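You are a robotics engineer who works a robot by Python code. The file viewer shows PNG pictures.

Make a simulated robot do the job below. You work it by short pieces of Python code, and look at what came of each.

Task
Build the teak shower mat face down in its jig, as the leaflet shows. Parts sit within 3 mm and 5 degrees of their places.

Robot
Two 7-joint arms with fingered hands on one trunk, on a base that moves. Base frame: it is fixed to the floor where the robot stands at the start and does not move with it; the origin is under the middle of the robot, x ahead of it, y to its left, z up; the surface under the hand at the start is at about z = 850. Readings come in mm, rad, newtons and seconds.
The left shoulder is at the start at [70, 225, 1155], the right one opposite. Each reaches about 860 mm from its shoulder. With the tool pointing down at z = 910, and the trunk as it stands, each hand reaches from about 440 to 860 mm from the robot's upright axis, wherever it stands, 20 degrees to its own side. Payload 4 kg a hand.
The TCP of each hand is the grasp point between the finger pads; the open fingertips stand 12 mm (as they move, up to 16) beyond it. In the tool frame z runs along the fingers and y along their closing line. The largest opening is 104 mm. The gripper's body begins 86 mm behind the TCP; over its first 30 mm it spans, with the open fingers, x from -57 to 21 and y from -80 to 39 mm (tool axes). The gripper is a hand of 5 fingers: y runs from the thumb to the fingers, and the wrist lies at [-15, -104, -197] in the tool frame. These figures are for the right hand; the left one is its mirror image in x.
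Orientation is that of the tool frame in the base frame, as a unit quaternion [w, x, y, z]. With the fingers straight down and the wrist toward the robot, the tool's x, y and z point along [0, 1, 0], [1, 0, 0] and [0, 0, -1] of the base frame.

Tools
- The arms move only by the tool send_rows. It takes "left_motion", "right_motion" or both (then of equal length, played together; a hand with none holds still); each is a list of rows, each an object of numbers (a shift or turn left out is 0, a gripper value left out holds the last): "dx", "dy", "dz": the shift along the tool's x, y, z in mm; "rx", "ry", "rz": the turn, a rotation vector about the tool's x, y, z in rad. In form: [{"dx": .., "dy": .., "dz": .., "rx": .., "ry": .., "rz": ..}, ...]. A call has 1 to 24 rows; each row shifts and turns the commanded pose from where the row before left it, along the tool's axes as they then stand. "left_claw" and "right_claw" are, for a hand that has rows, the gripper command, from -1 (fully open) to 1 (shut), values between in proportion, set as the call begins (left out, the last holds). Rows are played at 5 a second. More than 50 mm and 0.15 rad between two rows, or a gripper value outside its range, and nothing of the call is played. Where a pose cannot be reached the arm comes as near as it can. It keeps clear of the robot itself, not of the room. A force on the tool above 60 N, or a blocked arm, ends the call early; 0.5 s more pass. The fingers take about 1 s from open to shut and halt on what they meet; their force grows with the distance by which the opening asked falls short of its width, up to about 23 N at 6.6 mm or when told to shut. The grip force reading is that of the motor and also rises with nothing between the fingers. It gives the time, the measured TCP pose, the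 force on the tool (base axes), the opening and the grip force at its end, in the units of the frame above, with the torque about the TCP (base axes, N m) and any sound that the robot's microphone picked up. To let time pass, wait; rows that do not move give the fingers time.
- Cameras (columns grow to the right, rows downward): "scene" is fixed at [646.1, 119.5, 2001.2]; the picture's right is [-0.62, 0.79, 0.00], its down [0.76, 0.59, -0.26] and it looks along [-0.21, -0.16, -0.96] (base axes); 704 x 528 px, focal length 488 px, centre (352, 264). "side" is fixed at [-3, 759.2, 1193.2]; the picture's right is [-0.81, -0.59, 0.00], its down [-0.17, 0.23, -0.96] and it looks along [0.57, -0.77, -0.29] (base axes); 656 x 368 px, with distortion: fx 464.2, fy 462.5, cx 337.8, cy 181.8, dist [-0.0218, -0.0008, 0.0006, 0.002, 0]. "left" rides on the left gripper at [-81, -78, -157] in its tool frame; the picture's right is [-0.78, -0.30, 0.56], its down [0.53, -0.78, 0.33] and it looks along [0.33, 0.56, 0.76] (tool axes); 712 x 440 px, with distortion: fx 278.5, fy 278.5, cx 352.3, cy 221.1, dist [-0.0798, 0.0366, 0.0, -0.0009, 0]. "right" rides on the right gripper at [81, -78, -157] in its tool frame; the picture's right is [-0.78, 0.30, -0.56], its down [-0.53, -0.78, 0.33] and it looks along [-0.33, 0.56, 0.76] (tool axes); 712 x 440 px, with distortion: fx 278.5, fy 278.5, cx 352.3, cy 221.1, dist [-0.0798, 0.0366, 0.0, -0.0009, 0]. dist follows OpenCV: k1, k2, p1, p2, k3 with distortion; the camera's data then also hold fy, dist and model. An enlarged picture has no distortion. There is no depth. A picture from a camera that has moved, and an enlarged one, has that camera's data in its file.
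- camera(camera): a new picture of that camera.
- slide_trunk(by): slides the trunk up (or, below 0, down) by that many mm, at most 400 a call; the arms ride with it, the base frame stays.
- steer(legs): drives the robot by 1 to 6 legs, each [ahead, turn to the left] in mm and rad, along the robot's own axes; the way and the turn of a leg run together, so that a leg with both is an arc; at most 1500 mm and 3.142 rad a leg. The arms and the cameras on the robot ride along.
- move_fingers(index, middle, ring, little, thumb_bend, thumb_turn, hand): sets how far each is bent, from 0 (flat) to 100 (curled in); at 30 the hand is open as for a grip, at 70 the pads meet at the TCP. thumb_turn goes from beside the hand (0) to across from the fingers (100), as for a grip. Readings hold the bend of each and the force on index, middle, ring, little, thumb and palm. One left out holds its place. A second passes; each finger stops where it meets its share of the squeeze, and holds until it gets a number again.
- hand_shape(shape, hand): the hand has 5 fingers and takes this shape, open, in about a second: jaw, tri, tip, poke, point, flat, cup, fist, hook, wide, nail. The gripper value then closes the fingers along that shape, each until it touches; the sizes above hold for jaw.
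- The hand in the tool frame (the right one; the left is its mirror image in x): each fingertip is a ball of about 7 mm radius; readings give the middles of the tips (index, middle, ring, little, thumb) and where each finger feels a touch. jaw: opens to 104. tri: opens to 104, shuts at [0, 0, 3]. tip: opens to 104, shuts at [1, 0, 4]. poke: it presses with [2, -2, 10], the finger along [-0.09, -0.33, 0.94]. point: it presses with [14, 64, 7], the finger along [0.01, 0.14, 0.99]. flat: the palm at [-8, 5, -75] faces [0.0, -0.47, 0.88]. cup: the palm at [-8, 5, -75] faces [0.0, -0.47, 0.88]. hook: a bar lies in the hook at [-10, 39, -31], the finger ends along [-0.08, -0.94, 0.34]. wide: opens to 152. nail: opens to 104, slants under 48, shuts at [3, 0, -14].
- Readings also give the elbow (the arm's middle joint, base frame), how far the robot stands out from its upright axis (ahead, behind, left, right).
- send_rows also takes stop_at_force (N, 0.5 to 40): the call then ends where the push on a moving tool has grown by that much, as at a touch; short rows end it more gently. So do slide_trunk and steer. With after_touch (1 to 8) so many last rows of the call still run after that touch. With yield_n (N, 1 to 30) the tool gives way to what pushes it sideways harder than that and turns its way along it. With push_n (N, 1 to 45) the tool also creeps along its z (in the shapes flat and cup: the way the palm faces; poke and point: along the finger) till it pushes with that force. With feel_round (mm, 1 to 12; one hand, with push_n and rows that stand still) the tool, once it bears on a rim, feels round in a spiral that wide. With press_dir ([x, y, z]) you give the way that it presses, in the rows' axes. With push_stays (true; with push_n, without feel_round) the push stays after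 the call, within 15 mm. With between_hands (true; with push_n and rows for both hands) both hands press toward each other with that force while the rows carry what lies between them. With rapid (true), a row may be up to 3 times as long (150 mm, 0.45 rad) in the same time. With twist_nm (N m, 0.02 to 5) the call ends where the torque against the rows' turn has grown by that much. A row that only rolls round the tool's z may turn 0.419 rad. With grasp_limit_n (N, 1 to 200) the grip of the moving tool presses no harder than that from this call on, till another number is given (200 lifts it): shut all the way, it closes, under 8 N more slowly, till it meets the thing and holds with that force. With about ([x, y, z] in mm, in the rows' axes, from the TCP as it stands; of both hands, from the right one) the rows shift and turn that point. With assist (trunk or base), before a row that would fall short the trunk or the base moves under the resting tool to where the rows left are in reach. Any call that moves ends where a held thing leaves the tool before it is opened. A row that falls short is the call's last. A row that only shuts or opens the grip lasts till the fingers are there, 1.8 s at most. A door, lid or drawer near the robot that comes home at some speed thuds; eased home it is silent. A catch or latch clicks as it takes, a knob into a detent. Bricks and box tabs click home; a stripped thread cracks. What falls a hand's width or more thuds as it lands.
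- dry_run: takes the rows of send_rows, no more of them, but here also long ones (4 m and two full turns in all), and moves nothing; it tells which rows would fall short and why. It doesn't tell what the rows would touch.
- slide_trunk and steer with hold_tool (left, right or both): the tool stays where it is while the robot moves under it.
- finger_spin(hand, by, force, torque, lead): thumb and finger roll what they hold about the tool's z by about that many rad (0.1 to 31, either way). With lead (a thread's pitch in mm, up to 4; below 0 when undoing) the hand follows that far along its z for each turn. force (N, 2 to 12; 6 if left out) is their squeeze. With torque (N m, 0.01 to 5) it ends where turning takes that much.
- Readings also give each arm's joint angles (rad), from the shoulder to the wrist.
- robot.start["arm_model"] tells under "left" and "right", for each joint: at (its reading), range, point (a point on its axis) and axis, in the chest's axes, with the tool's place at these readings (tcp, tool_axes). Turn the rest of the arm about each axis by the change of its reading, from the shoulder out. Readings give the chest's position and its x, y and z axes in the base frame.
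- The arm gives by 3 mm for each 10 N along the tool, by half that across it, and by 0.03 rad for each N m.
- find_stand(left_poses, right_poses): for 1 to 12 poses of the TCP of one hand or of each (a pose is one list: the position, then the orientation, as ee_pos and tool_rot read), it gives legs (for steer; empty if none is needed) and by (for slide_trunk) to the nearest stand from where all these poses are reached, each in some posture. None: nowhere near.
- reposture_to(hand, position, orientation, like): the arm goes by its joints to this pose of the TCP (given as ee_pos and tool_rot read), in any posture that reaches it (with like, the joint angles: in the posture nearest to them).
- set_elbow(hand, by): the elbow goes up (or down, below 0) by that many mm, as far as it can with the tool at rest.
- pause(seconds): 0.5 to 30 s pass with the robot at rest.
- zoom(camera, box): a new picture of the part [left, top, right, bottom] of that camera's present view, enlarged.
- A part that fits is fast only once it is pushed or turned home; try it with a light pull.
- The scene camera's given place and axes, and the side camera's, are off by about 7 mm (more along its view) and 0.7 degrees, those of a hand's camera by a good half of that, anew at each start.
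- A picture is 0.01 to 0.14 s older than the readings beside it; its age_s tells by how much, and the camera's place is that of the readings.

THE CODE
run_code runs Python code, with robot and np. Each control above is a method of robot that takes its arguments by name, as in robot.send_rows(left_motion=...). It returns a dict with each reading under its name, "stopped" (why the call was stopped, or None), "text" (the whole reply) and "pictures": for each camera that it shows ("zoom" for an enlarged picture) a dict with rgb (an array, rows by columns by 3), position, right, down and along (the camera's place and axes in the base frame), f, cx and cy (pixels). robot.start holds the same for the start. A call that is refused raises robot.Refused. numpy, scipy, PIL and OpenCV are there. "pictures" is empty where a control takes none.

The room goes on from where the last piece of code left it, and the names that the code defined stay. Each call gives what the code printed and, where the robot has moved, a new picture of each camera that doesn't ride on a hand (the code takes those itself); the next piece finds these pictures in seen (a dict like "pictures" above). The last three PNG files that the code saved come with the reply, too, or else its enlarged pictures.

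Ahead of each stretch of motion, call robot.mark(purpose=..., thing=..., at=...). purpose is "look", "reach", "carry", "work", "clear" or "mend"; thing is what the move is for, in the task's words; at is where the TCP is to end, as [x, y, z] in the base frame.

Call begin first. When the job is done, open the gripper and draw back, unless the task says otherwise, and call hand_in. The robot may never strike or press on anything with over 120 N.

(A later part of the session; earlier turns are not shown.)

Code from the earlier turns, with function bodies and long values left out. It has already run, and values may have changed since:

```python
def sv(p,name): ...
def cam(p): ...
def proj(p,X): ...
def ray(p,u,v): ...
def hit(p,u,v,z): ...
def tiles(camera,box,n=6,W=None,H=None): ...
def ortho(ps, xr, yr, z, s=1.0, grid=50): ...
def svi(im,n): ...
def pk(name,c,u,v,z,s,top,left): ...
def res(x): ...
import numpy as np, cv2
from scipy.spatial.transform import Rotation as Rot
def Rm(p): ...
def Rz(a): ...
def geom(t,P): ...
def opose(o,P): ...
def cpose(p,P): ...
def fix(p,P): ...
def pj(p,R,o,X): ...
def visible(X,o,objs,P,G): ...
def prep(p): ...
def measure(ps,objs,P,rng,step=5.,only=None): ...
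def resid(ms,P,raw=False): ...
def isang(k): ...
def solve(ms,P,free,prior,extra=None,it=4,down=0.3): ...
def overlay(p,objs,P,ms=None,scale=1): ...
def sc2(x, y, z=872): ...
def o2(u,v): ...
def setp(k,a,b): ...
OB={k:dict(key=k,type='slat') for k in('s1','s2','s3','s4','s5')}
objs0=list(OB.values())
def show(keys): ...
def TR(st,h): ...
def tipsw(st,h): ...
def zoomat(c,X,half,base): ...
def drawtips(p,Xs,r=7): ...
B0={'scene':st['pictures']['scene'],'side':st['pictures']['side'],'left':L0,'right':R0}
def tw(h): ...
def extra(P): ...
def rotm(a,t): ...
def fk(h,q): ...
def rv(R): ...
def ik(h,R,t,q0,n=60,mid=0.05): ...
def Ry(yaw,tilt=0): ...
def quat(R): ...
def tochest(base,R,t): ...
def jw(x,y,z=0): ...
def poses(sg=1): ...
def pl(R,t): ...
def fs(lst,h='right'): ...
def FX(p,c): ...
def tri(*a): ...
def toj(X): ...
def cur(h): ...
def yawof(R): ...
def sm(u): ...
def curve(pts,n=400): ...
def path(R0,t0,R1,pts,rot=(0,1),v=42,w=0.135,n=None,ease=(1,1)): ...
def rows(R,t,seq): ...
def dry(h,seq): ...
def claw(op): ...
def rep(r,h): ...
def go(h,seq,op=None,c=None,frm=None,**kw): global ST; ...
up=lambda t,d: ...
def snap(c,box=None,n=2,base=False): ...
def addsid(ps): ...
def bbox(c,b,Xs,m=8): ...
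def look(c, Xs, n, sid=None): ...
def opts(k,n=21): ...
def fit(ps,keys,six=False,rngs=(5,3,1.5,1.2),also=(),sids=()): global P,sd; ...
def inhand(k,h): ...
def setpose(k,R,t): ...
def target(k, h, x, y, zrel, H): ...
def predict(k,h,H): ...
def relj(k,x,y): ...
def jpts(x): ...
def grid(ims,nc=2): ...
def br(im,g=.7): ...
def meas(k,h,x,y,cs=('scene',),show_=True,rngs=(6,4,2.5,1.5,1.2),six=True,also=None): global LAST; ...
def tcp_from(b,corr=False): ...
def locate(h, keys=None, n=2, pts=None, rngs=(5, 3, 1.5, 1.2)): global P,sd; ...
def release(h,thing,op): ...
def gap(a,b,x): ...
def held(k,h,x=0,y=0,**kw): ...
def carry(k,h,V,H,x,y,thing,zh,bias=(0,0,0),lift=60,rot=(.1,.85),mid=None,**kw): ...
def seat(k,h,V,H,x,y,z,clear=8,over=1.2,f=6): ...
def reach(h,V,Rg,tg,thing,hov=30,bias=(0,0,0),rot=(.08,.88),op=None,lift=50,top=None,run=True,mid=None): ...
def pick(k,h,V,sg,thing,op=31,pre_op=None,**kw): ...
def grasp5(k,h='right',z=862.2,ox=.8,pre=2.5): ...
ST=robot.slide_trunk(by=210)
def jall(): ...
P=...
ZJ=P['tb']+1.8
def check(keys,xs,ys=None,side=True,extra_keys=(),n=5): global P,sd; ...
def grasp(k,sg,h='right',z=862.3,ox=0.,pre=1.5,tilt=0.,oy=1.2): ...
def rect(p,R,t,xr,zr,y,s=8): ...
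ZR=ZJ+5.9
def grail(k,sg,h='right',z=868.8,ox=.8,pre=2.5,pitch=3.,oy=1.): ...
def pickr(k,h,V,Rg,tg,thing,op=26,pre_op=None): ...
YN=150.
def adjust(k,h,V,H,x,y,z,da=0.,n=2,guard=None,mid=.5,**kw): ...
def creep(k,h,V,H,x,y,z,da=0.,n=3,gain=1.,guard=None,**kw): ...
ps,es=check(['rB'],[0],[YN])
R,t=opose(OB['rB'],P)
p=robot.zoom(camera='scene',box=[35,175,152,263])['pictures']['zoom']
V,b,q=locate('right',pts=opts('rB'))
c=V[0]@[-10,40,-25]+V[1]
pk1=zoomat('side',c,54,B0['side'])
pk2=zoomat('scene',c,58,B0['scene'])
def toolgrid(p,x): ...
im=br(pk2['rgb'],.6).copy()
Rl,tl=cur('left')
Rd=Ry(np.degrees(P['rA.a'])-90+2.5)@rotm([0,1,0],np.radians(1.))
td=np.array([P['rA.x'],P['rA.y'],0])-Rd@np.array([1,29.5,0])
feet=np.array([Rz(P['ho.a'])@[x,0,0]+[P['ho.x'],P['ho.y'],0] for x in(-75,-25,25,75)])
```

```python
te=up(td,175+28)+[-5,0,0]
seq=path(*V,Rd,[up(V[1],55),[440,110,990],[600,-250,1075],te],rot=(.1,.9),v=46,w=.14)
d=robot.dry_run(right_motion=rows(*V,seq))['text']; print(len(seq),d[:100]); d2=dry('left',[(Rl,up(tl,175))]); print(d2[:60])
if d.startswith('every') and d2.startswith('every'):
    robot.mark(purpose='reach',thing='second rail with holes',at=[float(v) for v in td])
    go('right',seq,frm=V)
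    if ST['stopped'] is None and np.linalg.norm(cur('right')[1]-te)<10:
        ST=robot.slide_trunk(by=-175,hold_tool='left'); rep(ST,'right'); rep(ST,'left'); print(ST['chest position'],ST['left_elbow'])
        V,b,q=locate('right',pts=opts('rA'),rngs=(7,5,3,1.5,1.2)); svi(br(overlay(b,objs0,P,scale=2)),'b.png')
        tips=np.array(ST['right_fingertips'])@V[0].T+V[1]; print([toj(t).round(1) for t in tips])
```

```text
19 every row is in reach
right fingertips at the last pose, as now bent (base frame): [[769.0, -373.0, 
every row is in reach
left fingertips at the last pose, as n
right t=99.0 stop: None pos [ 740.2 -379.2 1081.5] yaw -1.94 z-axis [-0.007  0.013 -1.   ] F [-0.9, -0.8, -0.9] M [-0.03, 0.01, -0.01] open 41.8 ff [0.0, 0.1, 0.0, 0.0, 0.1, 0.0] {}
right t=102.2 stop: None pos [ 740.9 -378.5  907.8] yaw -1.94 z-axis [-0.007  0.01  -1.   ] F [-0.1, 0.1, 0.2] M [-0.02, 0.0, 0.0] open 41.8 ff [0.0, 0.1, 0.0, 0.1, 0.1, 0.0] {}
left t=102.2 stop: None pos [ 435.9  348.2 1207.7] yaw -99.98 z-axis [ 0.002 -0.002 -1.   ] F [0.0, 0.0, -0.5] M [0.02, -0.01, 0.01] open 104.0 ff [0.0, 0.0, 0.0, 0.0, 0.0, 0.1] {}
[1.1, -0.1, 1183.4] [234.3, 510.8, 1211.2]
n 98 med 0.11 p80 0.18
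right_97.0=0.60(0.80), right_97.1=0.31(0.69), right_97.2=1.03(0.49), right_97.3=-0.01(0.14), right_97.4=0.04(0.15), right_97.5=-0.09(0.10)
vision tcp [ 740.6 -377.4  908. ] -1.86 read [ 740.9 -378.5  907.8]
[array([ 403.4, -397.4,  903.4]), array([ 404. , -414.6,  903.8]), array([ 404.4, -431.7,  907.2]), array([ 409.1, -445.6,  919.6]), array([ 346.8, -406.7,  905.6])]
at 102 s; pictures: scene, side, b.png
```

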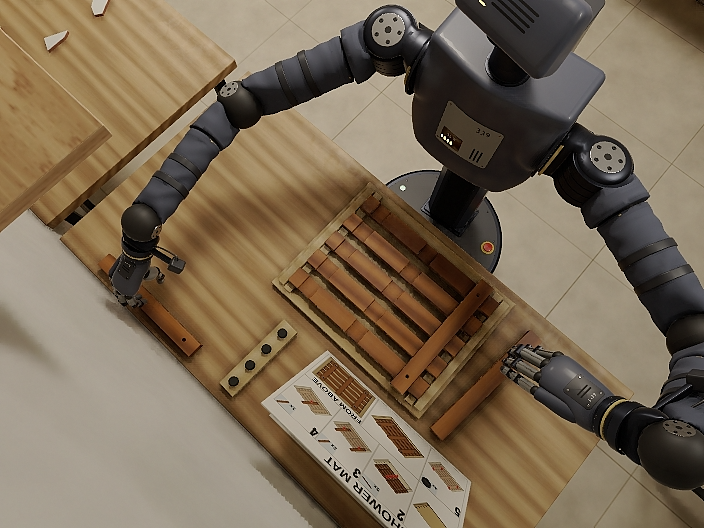

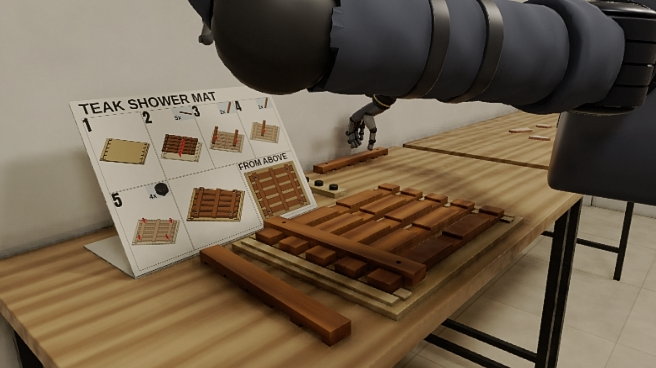

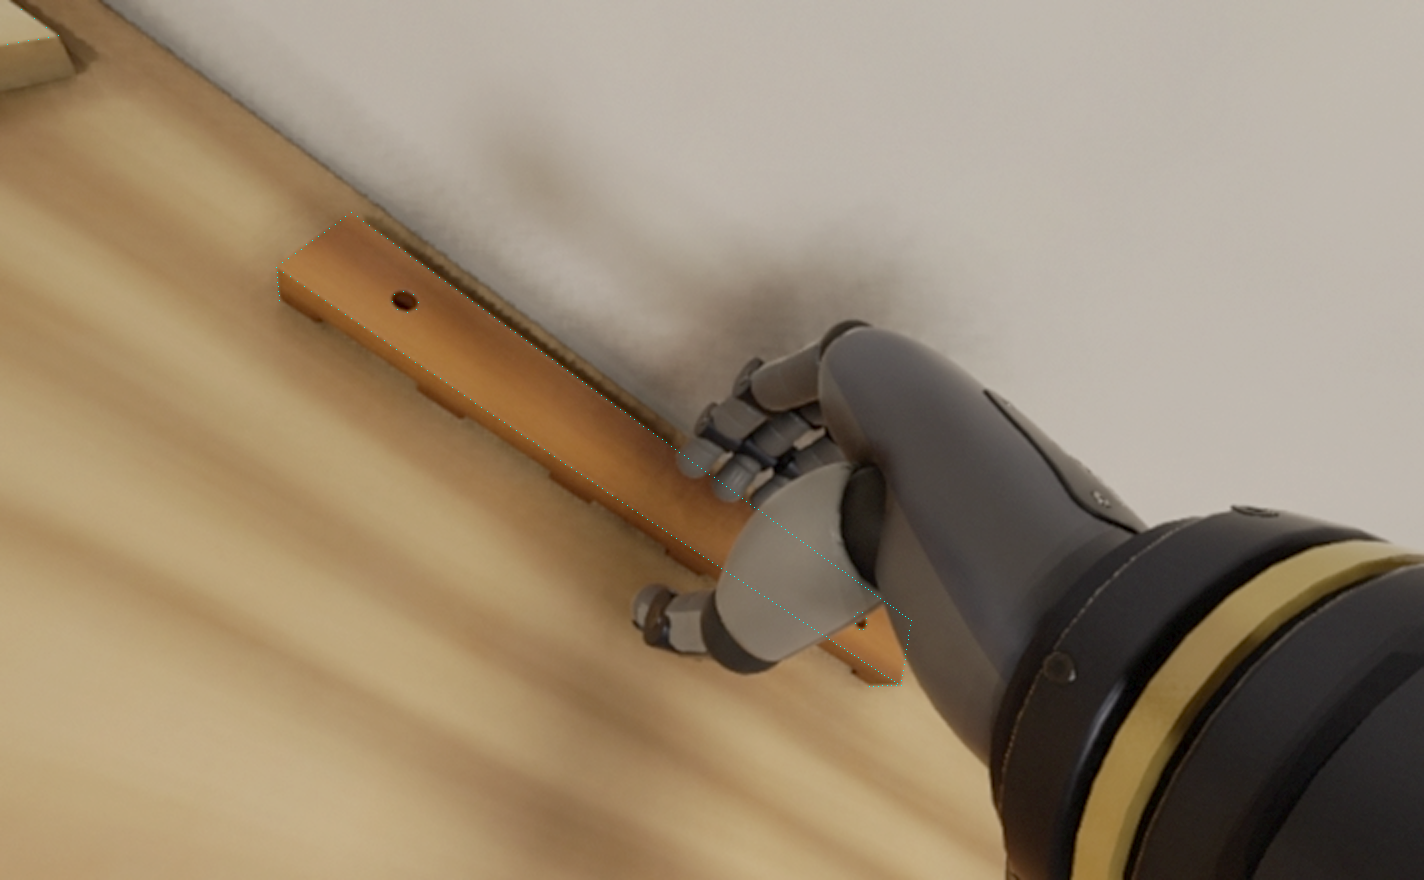

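```python
ex=Rz(P['j.a'])[:,0]; t1=V[1]+ex*1.5; t1[2]=880.2
robot.mark(purpose='work',thing='second rail with holes',at=[float(v) for v in t1-ex*33])
seq=[(Rd,up(t1,18)),(Rd,up(t1,6)),(Rd,up(t1,1.5)),(Rd,t1),(Rd,t1-ex*4),(Rd,t1-ex*13),(Rd,t1-ex*23),(Rd,t1-ex*31),(Rd,t1-ex*34)]
go('right',seq,frm=V); Vp=seq[-1]
bS,q2=look('scene',np.r_[opts('rA'),opts('rA')-ex*30],5)
svi(ortho([fix(p,P) for p in q2],(680,830),(-570,-190),869.5,3),'a.png')
```

```text
right t=104.3 stop: None pos [ 709.  -375.3  880.3] yaw -2.27 z-axis [ 0.003  0.028 -1.   ] F [-0.8, 0.9, -0.8] M [-0.01, 0.01, -0.01] open 41.8 ff [0.1, 0.0, 0.0, 0.0, 0.0, 0.1] {}
at 104 s; pictures: scene, side, a.png
```

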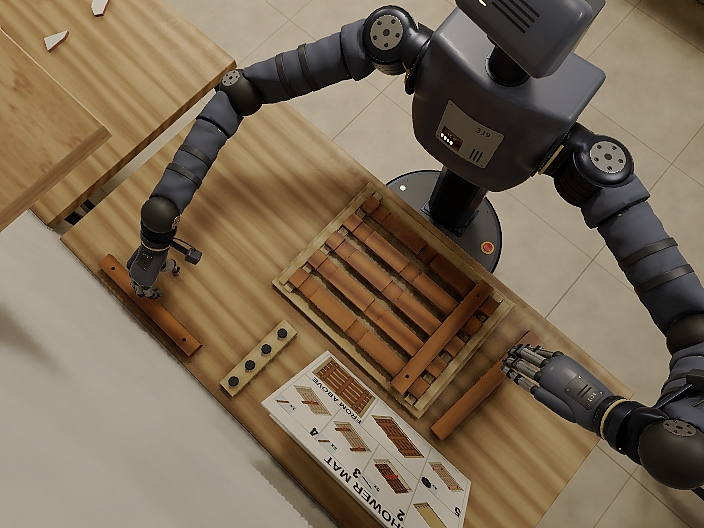

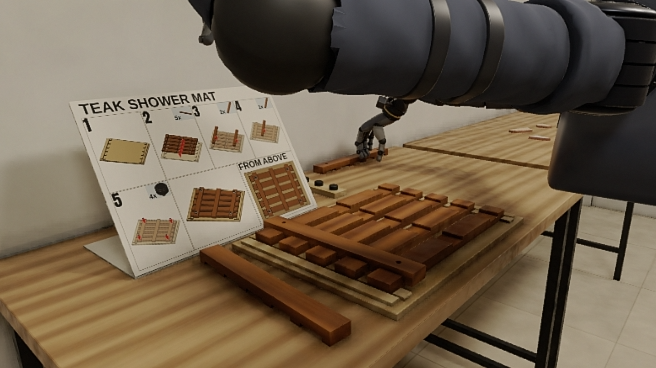

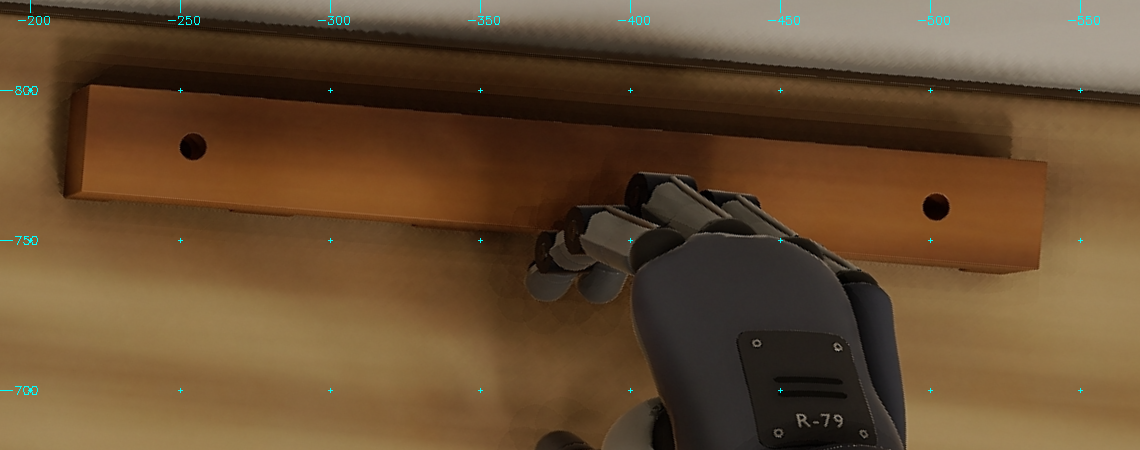

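```python
Rh_=Ry(np.degrees(P['rA.a'])-90+1.)@rotm([0,1,0],np.radians(2.))
cA=np.array([P['rA.x'],P['rA.y'],0]); th_=cA+ex*(27.5-57.5)+Rz(P['j.a'])[:,1]*2.5; th_[2]=889.
robot.mark(purpose='mend',thing='second rail with holes',at=[float(v) for v in up(th_,-22)])
t0_=Vp[1]
seq=[(Vp[0],up(t0_,6)),(Rh_,np.r_[(t0_*.8+th_*.2)[:2],891]),(Rh_,np.r_[(t0_*.45+th_*.55)[:2],892]),(Rh_,np.r_[(t0_*.15+th_*.85)[:2],890.5]),(Rh_,th_-ex*1.5)]
go('right',seq,frm=Vp,c=-1,stop_at_force=5)
V,b,q=locate('right',pts=opts('rA'),rngs=(5,3,1.5,1.2)); svi(br(overlay(b,objs0,P,scale=2)),'b.png')
tips=np.array(ST['right_fingertips'])@V[0].T+V[1]; print([toj(t).round(1) for t in tips],ST['right_fingertips'])
p=zoomat('side',V[1],54,B0['side']); p2=zoomat('scene',V[1]+ex*40,58,B0['scene']); svi(br(grid([p['rgb'],p2['rgb']])),'a.png')
```

```text
right t=106.4 stop: None pos [ 740.2 -375.1  887. ] yaw -3.65 z-axis [ 0.004  0.042 -0.999] F [0.3, 0.5, -1.3] M [0.01, -0.02, 0.03] open 101.5 ff [0.0, 0.0, 0.1, 0.0, 0.0, 0.1] {}
n 87 med 0.13 p80 0.20
right_99.0=0.51(0.89), right_99.1=0.64(0.67), right_99.2=1.56(1.00), right_99.3=-0.04(0.15), right_99.4=0.03(0.15), right_99.5=-0.06(0.11)
vision tcp [ 739.6 -374.3  888.1] -3.57 read [ 740.2 -375.1  887. ]
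[array([ 432.1, -393.6,  885.9]), array([ 433.1, -412.9,  883.7]), array([ 434.6, -427.8,  887.5]), array([ 429.1, -443.7,  904.1]), array([ 315.6, -403.4,  886.4])] [[7.3, 58.0, 2.6], [-12.1, 58.7, 4.1], [-26.9, 59.9, -0.3], [-42.0, 54.1, -17.5], [-0.3, -58.6, 1.7]]
at 106 s; pictures: scene, side, b.png, a.png
```

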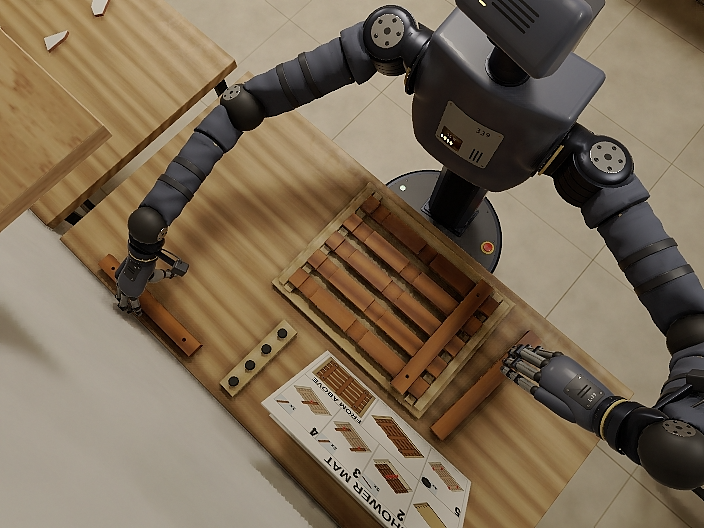

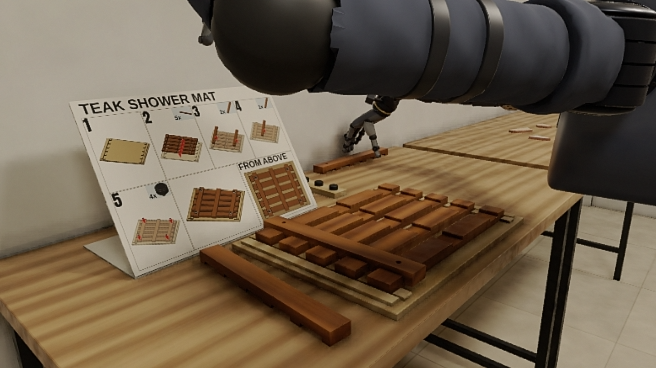

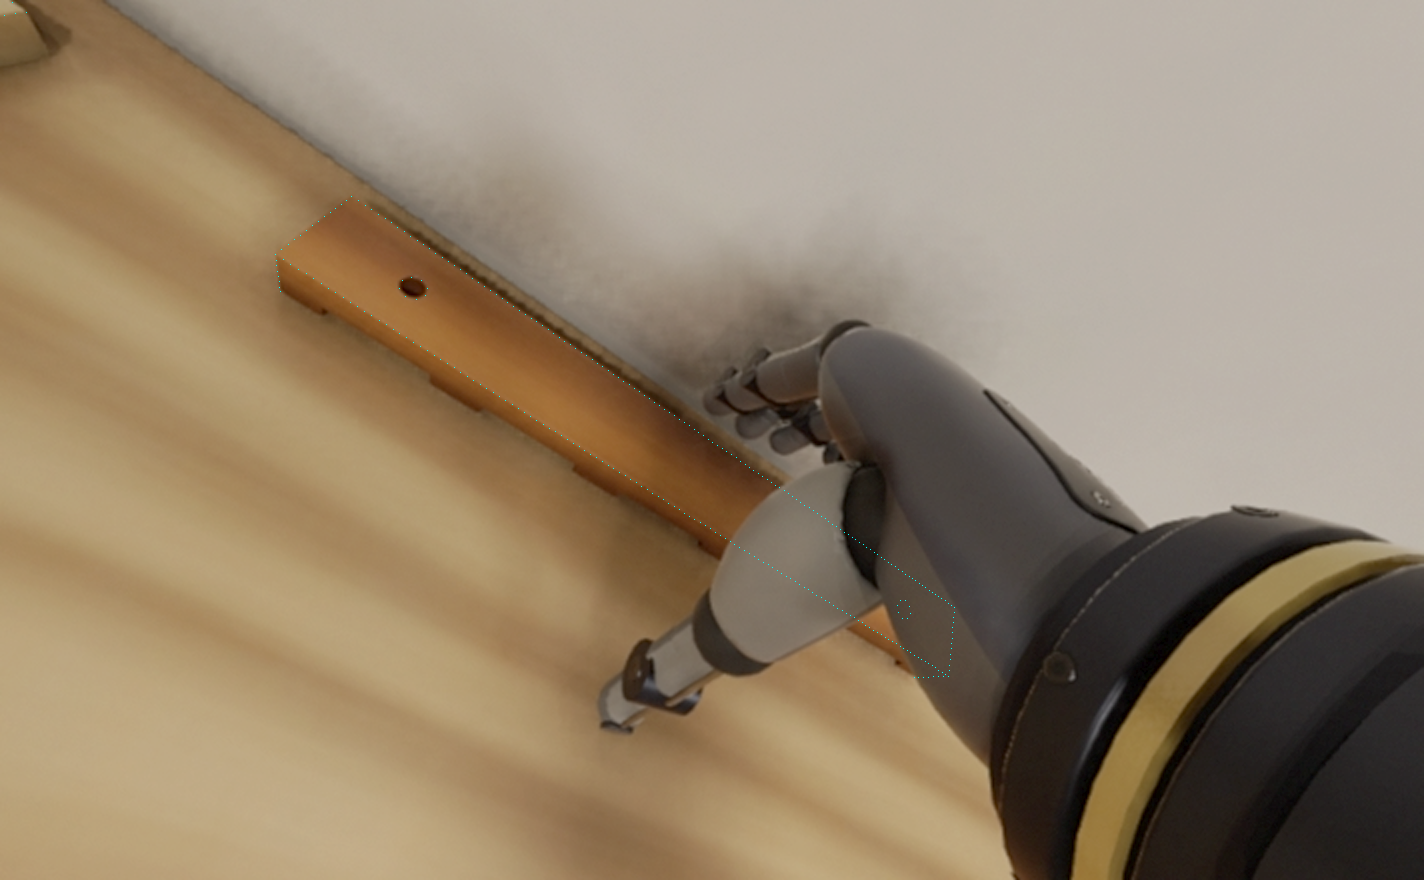

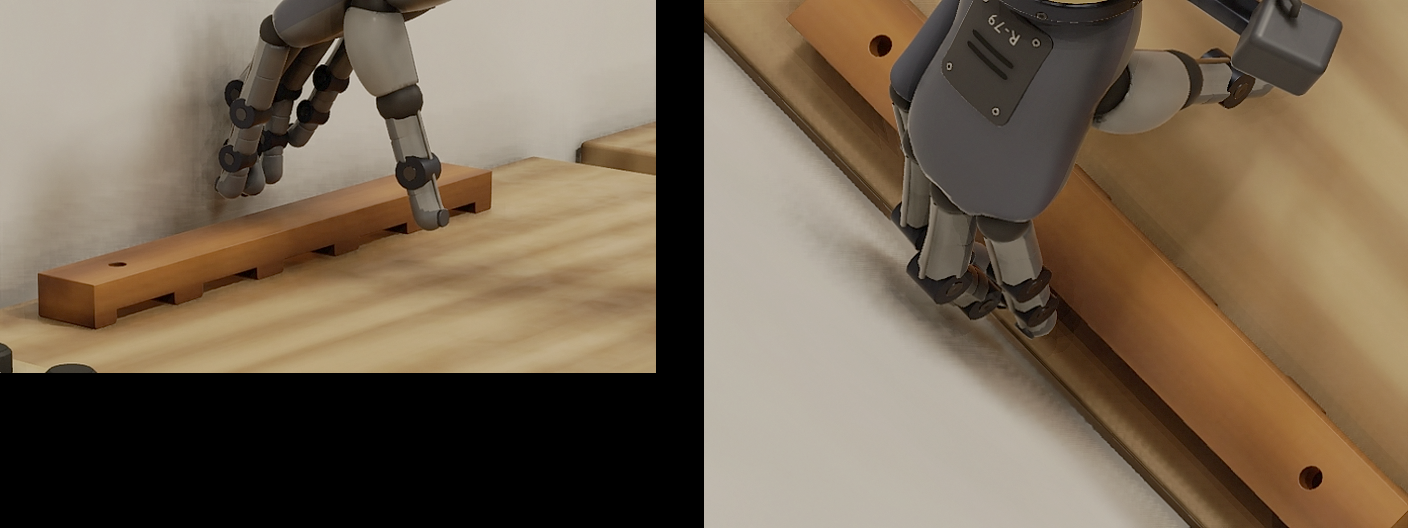

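```python
R,t=V; t1=t+ex*.7; t1[2]=867.3
robot.mark(purpose='work',thing='second rail with holes',at=[float(v) for v in t1-ex*38])
seq=[(R,up(t1,14)),(R,up(t1,7)),(R,up(t1,2)),(R,t1-ex*2),(R,t1-ex*10),(R,t1-ex*20),(R,t1-ex*30),(R,t1-ex*38)]
go('right',seq,frm=V,stop_at_force=6); Vp=seq[-1]
bS,q2=look('scene',np.r_[opts('rA'),opts('rA')-ex*35],5)
svi(ortho([fix(p,P) for p in q2],(660,830),(-570,-190),869.5,3),'a.png')
```

```text
right t=109.2 stop: None pos [ 702.7 -369.8  866.6] yaw -3.65 z-axis [ 0.007  0.039 -0.999] F [0.7, -0.4, 0.6] M [0.0, -0.01, -0.01] open 101.0 ff [0.7, 0.1, 0.1, 0.1, 0.1, 0.0] {}
at 109 s; pictures: scene, side, a.png
```

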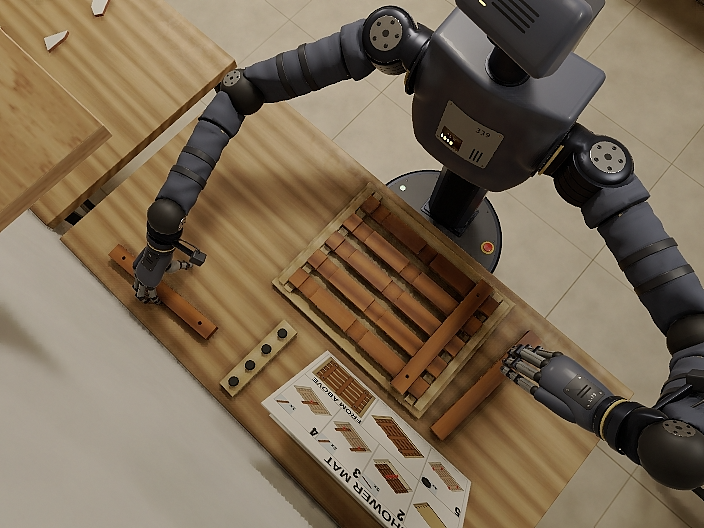

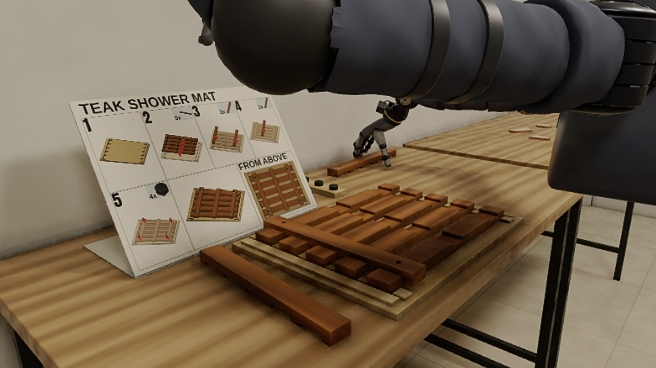

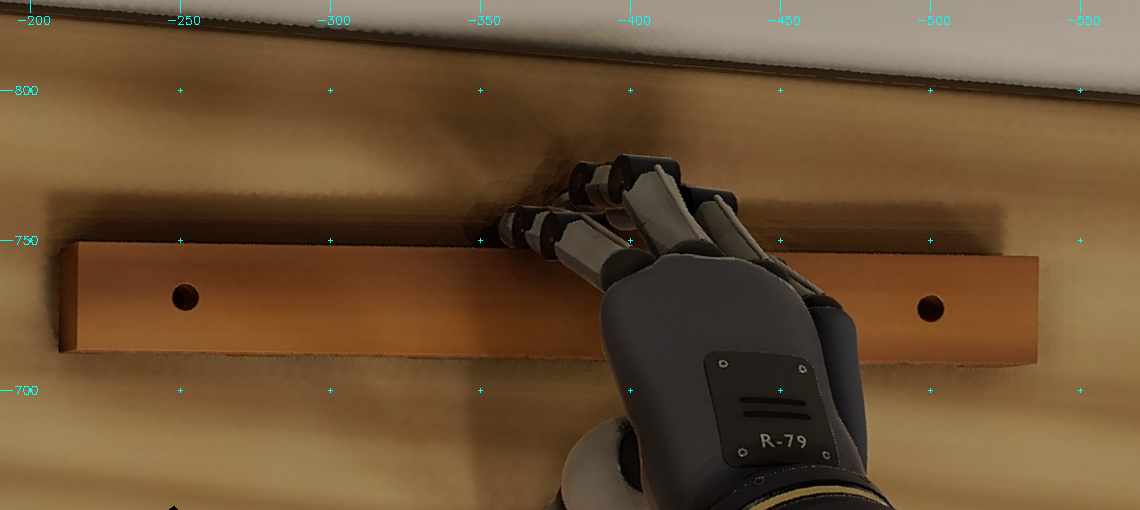

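```python
P['rA.x'],P['rA.y'],P['rA.a']=729.2,-376.,np.radians(89.1)
V,H,e=held('rA','right',six=False,show_=False,rngs=(4,2,1.3))
Rg,tg=grail('rA',-1,z=868.6,pre=3.,oy=1.5); print(tg,yawof(Rg))
robot.mark(purpose='reach',thing='second rail with holes',at=[float(v) for v in tg])
go('right',[(Rot.from_rotvec(rv(Rg@V[0].T)*.65).as_matrix()@V[0],V[1]+(tg-V[1])*.65),(Rg,tg),(Rg,tg)],frm=V,op=47)
V,H,e=held('rA','right',six=False,show_=False,rngs=(6,4,2,1.3))
if abs(H[1][0]+.8)<1.5 and abs(H[1][1]+1.5)<3 and 19.3<H[1][2]<21:
    go('right',[cur('right')],op=26); print(ST['right_fingertips'],ST.get('right_touch'))
    V,H,e=held('rA','right',cs=('scene','side'),rngs=(8,5,3,1.5,1.2))
```

```text
n 211 med 0.13 p80 0.24
rA.x=728.89(0.14), rA.y=-376.00(0.24), rA.a=89.12(0.07), right_101.0=0.24(0.76), right_101.1=-0.14(0.60), right_101.2=0.54(0.85), right_101.3=-0.01(0.15), right_101.4=0.01(0.15), right_101.5=-0.01(0.13)
rA ends/centre in jig: [[374.25, -564.58, -10.27], [363.72, -404.66, -10.27], [353.19, -244.73, -10.27]] roll 0.00
V [ 702.2 -369.9  867.1] -3.58 in hand [[0.998, -0.047, 0.038], [-0.047, -0.999, 0.001], [0.038, -0.002, -0.999]] [-5.1 27.  18.4]
[ 730.36185568 -375.1446992   868.64186876] 2.1233495121009014
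right t=110.6 stop: None pos [ 730.9 -376.2  869. ] yaw 1.78 z-axis [ 0.001  0.052 -0.999] F [0.9, -0.4, 0.1] M [0.0, -0.03, -0.02] open 58.4 ff [0.1, 0.0, 0.1, 0.0, 0.0, 0.0] {}
n 212 med 0.12 p80 0.19
rA.x=728.62(0.15), rA.y=-376.01(0.24), rA.a=89.20(0.07), right_103.0=-0.27(0.73), right_103.1=0.74(0.58), right_103.2=0.51(0.56), right_103.3=-0.05(0.14), right_103.4=-0.02(0.14), right_103.5=-0.06(0.10)
rA ends/centre in jig: [[374.19, -564.6, -10.27], [363.45, -404.69, -10.27], [352.71, -244.78, -10.27]] roll 0.00
V [ 730.4 -375.4  869.1] 1.88 in hand [[0.998, 0.047, 0.052], [0.047, -0.999, 0.001], [0.052, 0.002, -0.999]] [-1.6 -1.8 20.5]
right t=112.1 stop: None pos [ 730.9 -376.2  868.7] yaw 1.78 z-axis [ 0.001  0.052 -0.999] F [-0.2, -0.6, -1.4] M [0.0, -0.04, 0.04] open 29.0 ff [10.4, 6.3, 2.9, 0.0, 19.7, 0.1] {}
[[4.7, 21.6, 3.5], [-11.7, 21.3, 3.9], [-27.6, 20.1, -0.4], [-41.7, 18.9, -12.5], [2.5, -23.0, 2.8]] [[6.3, 17.3, 3.9], [-11.0, 15.9, 4.2], [-27.3, 15.0, 0.2], None, [1.4, -19.5, 2.9]]
n 392 med 0.10 p80 0.30
rA.x=730.29(0.25), rA.y=-375.55(0.27), rA.a=86.02(0.07), rA.z=0.10(0.22), rA.rx=-0.15(0.57), rA.ry=-0.00(0.09), right_105.0=-0.46(0.69), right_105.1=0.87(0.60), right_105.2=0.68(0.48), right_105.3=-0.03(0.14), right_105.4=-0.04(0.14), right_105.5=-0.07(0.10)
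rA ends/centre in jig: [[366.94, -564.36, -10.17], [365.07, -404.1, -10.16], [363.21, -243.84, -10.15]] roll -0.15
V [ 730.3 -375.4  868.7] 1.96 in hand [[0.993, 0.103, 0.052], [0.103, -0.995, -0.001], [0.051, 0.006, -0.999]] [-1.2 -0.  20. ]
at 112 s; pictures: scene, side, a.png
```

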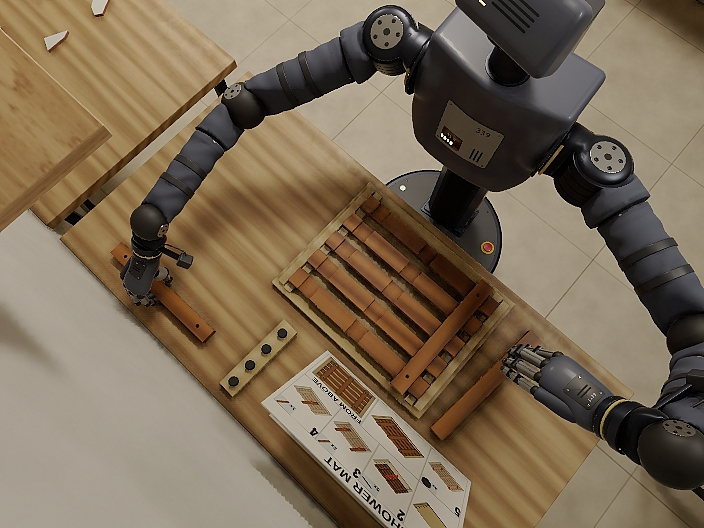

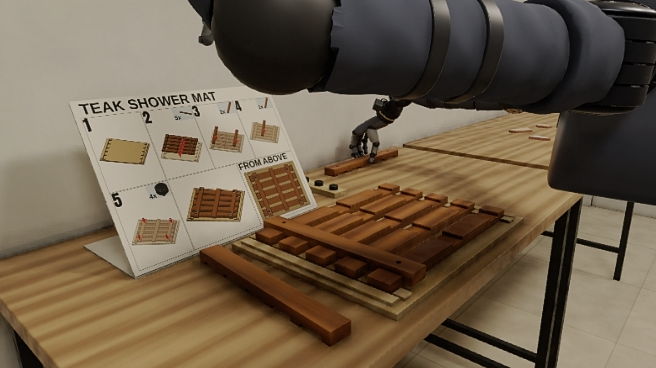

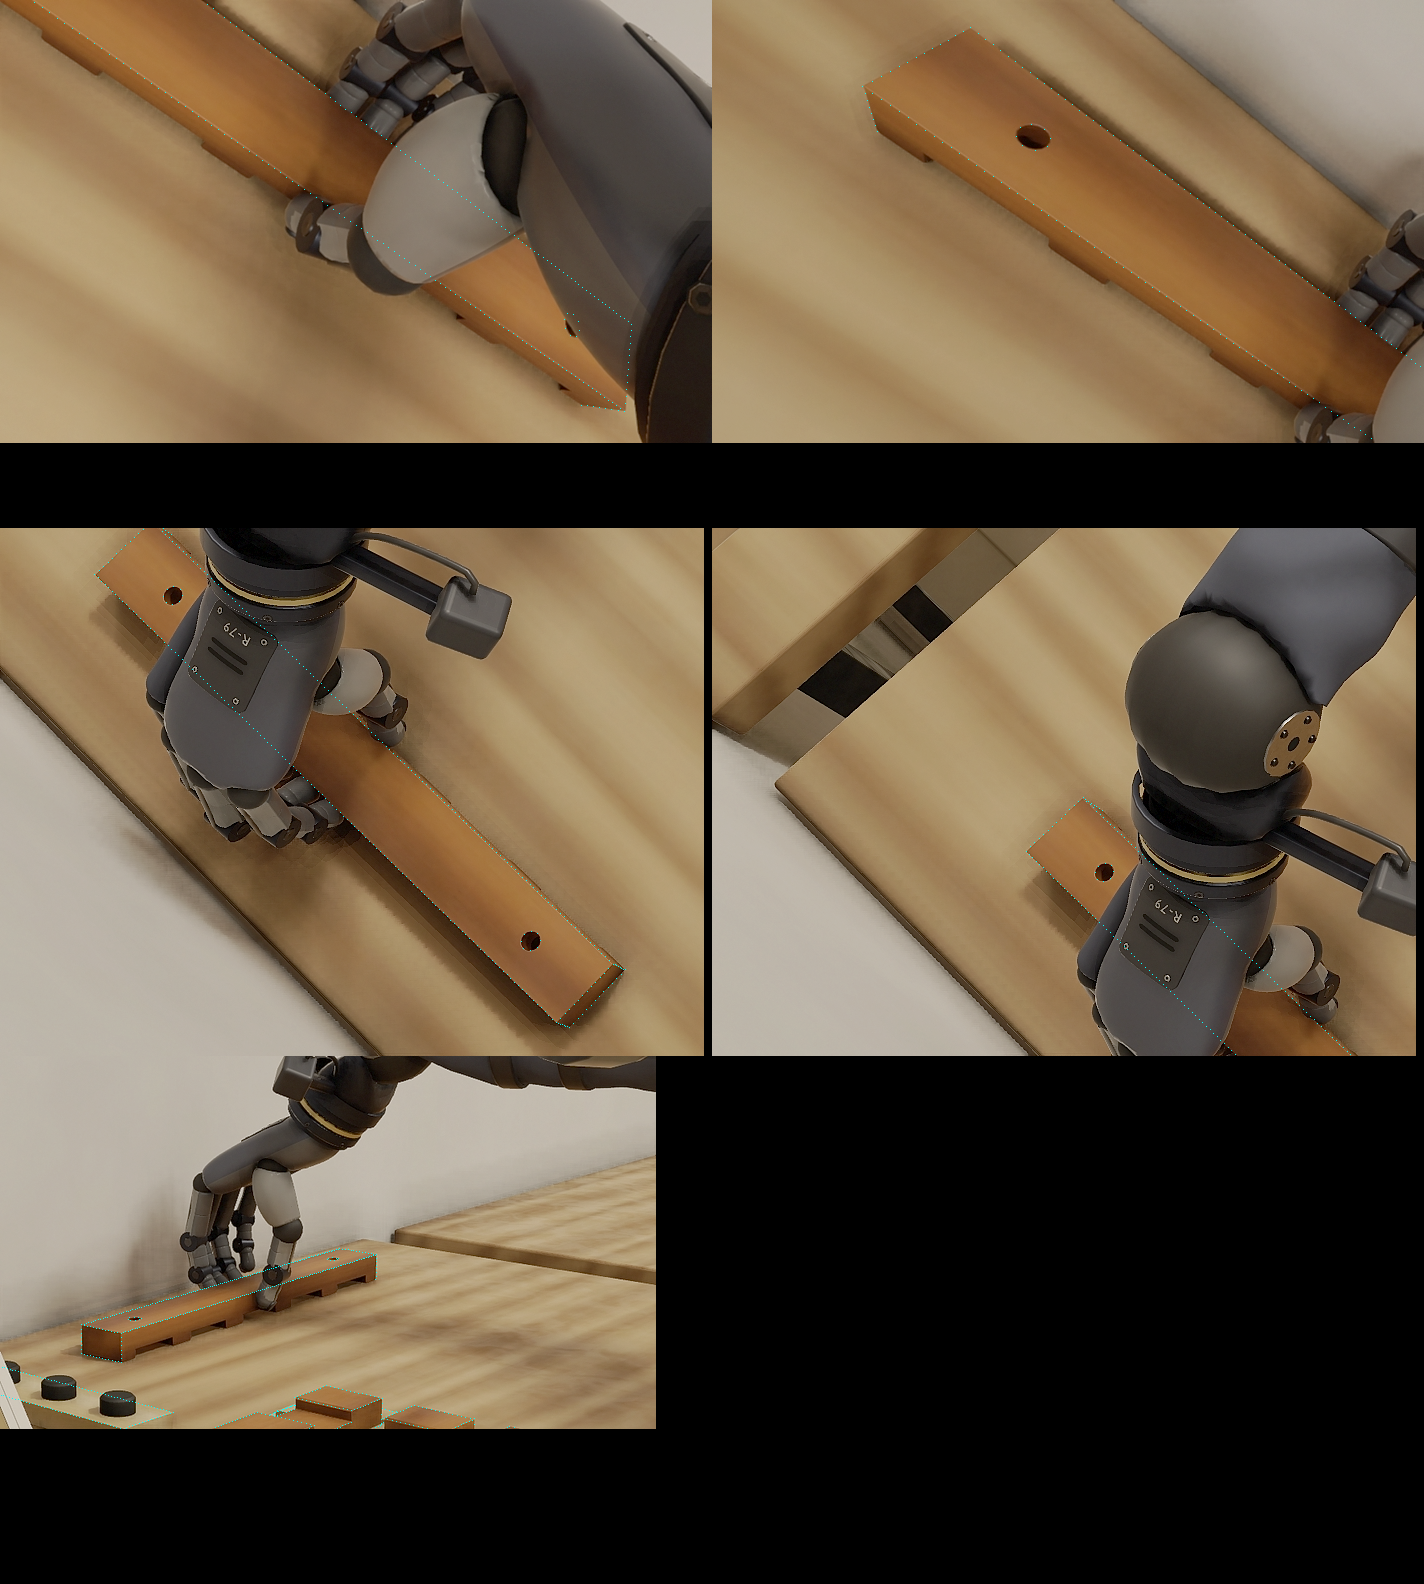

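```python
H=(rotm([0,0,1],-.015)@H[0],H[1]+[0,-.8,.3]); print(H[0].round(3))
if carry('rA','right',V,H,0,-YN,'second rail with holes',ZJ+19.3+7,bias=(1,-1,-2),lift=58,rot=(.15,.88)):
    V,H,e=held('rA','right',0,-YN,cs=('scene','side'),rngs=(9,6,4,2,1.5,1.2))
```

```text
[[ 0.995  0.088  0.052]
 [ 0.089 -0.996 -0.002]
 [ 0.051  0.006 -0.999]]
19 [387.80711965 -92.87127227 905.28163147] 90.4381195211564 every row is in reach
right fi
right t=116.3 stop: None pos [388.3 -95.3 905.6] yaw 90.57 z-axis [-0.058  0.002 -0.998] F [0.5, 0.0, -1.3] M [0.02, -0.03, 0.03] open 29.8 ff [5.5, 4.7, 2.3, 0.0, 12.7, 0.0] {}
n 2262 med 0.18 p80 0.53
rA.x=387.48(0.17), rA.y=-95.24(0.21), rA.a=176.56(0.08), rA.z=36.89(0.14), rA.rx=0.08(0.44), rA.ry=0.30(0.07), right_108.0=-1.46(0.42), right_108.1=-0.44(0.32), right_108.2=1.63(0.19), right_108.3=0.12(0.06), right_108.4=0.06(0.09), right_108.5=-0.05(0.05)
rA ends/centre in jig: [[160.93, 0.91, 27.48], [0.7, -2.45, 26.63], [-159.53, -5.81, 25.78]] roll 0.08
V [386.8 -94.2 905.8] 90.63 in hand [[0.996, 0.071, 0.061], [0.071, -0.997, 0.006], [0.061, -0.001, -0.998]] [-1.8 -1.1 20.3]
at 116 s; pictures: scene, side, a.png
```

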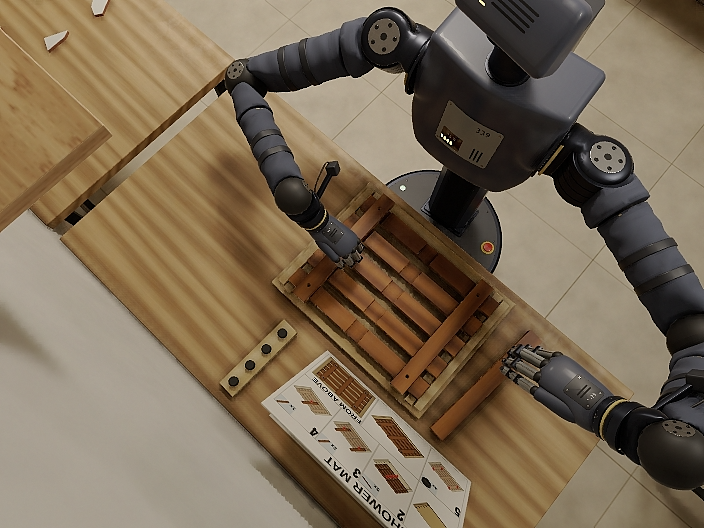

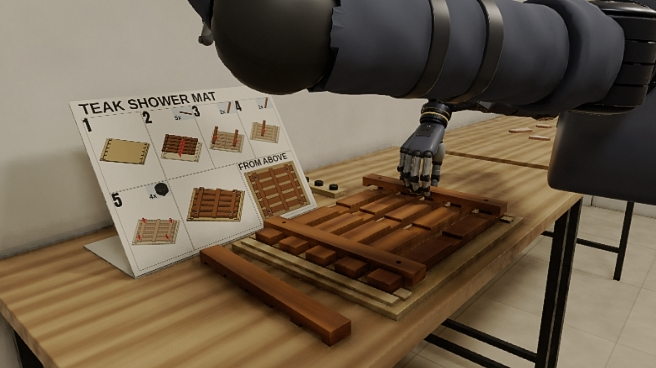

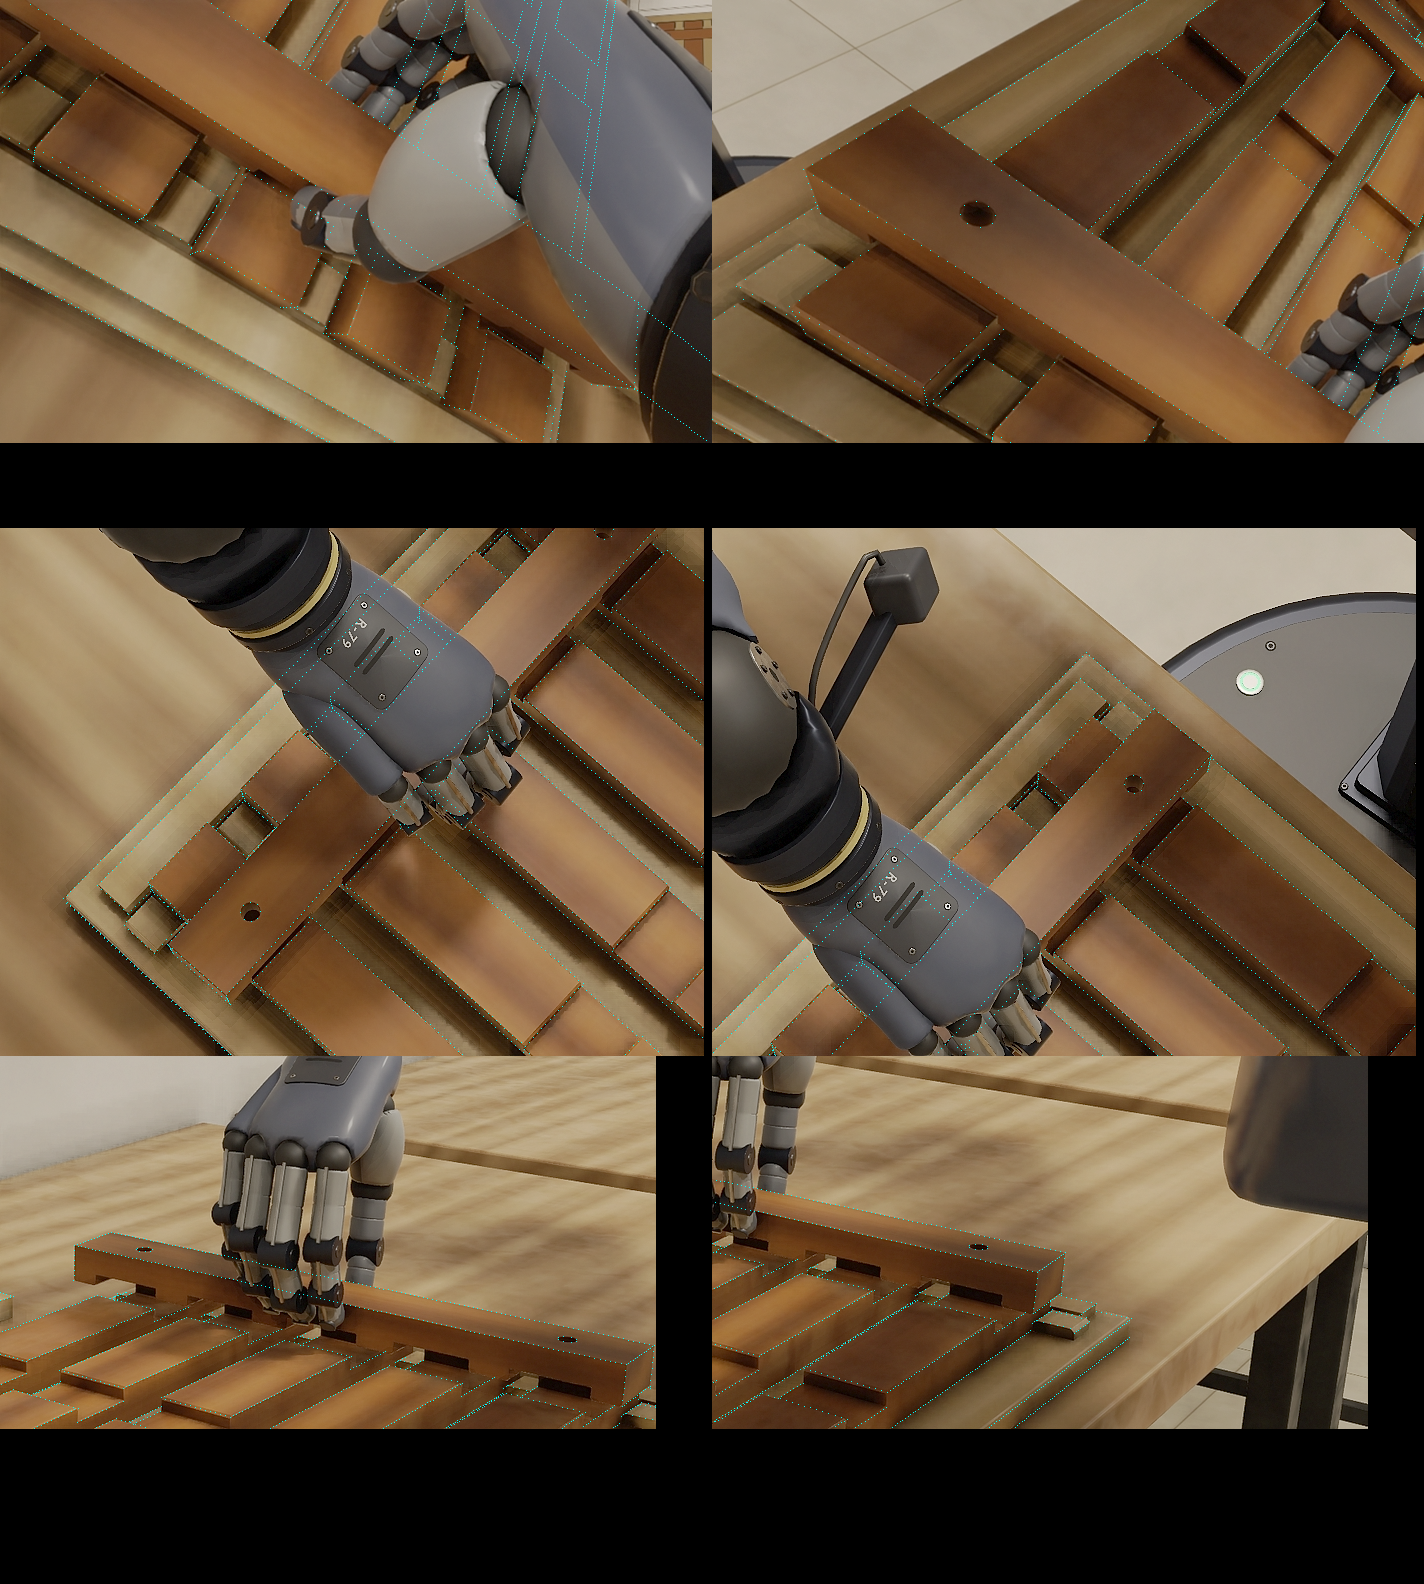

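```python
creep('rA','right',V,H,.1,-YN-.1,P['tb']+16.,da=-.25,gain=.85,n=4,guard=5)
V,H,e=held('rA','right',0,-YN,cs=('scene','side'),show_=False)
svi(br(grid([overlay(p,[OB['rA']],P) for p in LAST[0] if p['cam']!='scene'])),'a.png')
```

```text
right t=117.5 stop: None pos [387.8 -91.  896.8] yaw 89.30 z-axis [-0.058  0.006 -0.998] F [-1.1, -0.9, 0.8] M [0.03, 0.02, 0.05] open 30.7 ff [5.6, 5.3, 2.1, 0.1, 13.4, 0.0] {}
n 2153 med 0.17 p80 0.54
rA.x=387.02(0.17), rA.y=-92.12(0.21), rA.a=175.38(0.07), rA.z=27.71(0.14), rA.rx=-0.56(0.43), rA.ry=-0.92(0.07), right_111.0=-0.92(0.44), right_111.1=-0.27(0.41), right_111.2=0.85(0.21), right_111.3=0.08(0.10), right_111.4=0.04(0.11), right_111.5=0.03(0.06)
rA ends/centre in jig: [[160.24, 0.68, 14.89], [-0.01, 0.61, 17.45], [-160.26, 0.54, 20.01]] roll -0.56
V [386.6 -91.  896.3] 89.39 in hand [[0.997, 0.07, 0.04], [0.07, -0.998, -0.004], [0.039, 0.006, -0.999]] [-1.5 -1.2 19.9]
at 118 s; pictures: scene, side, a.png
```

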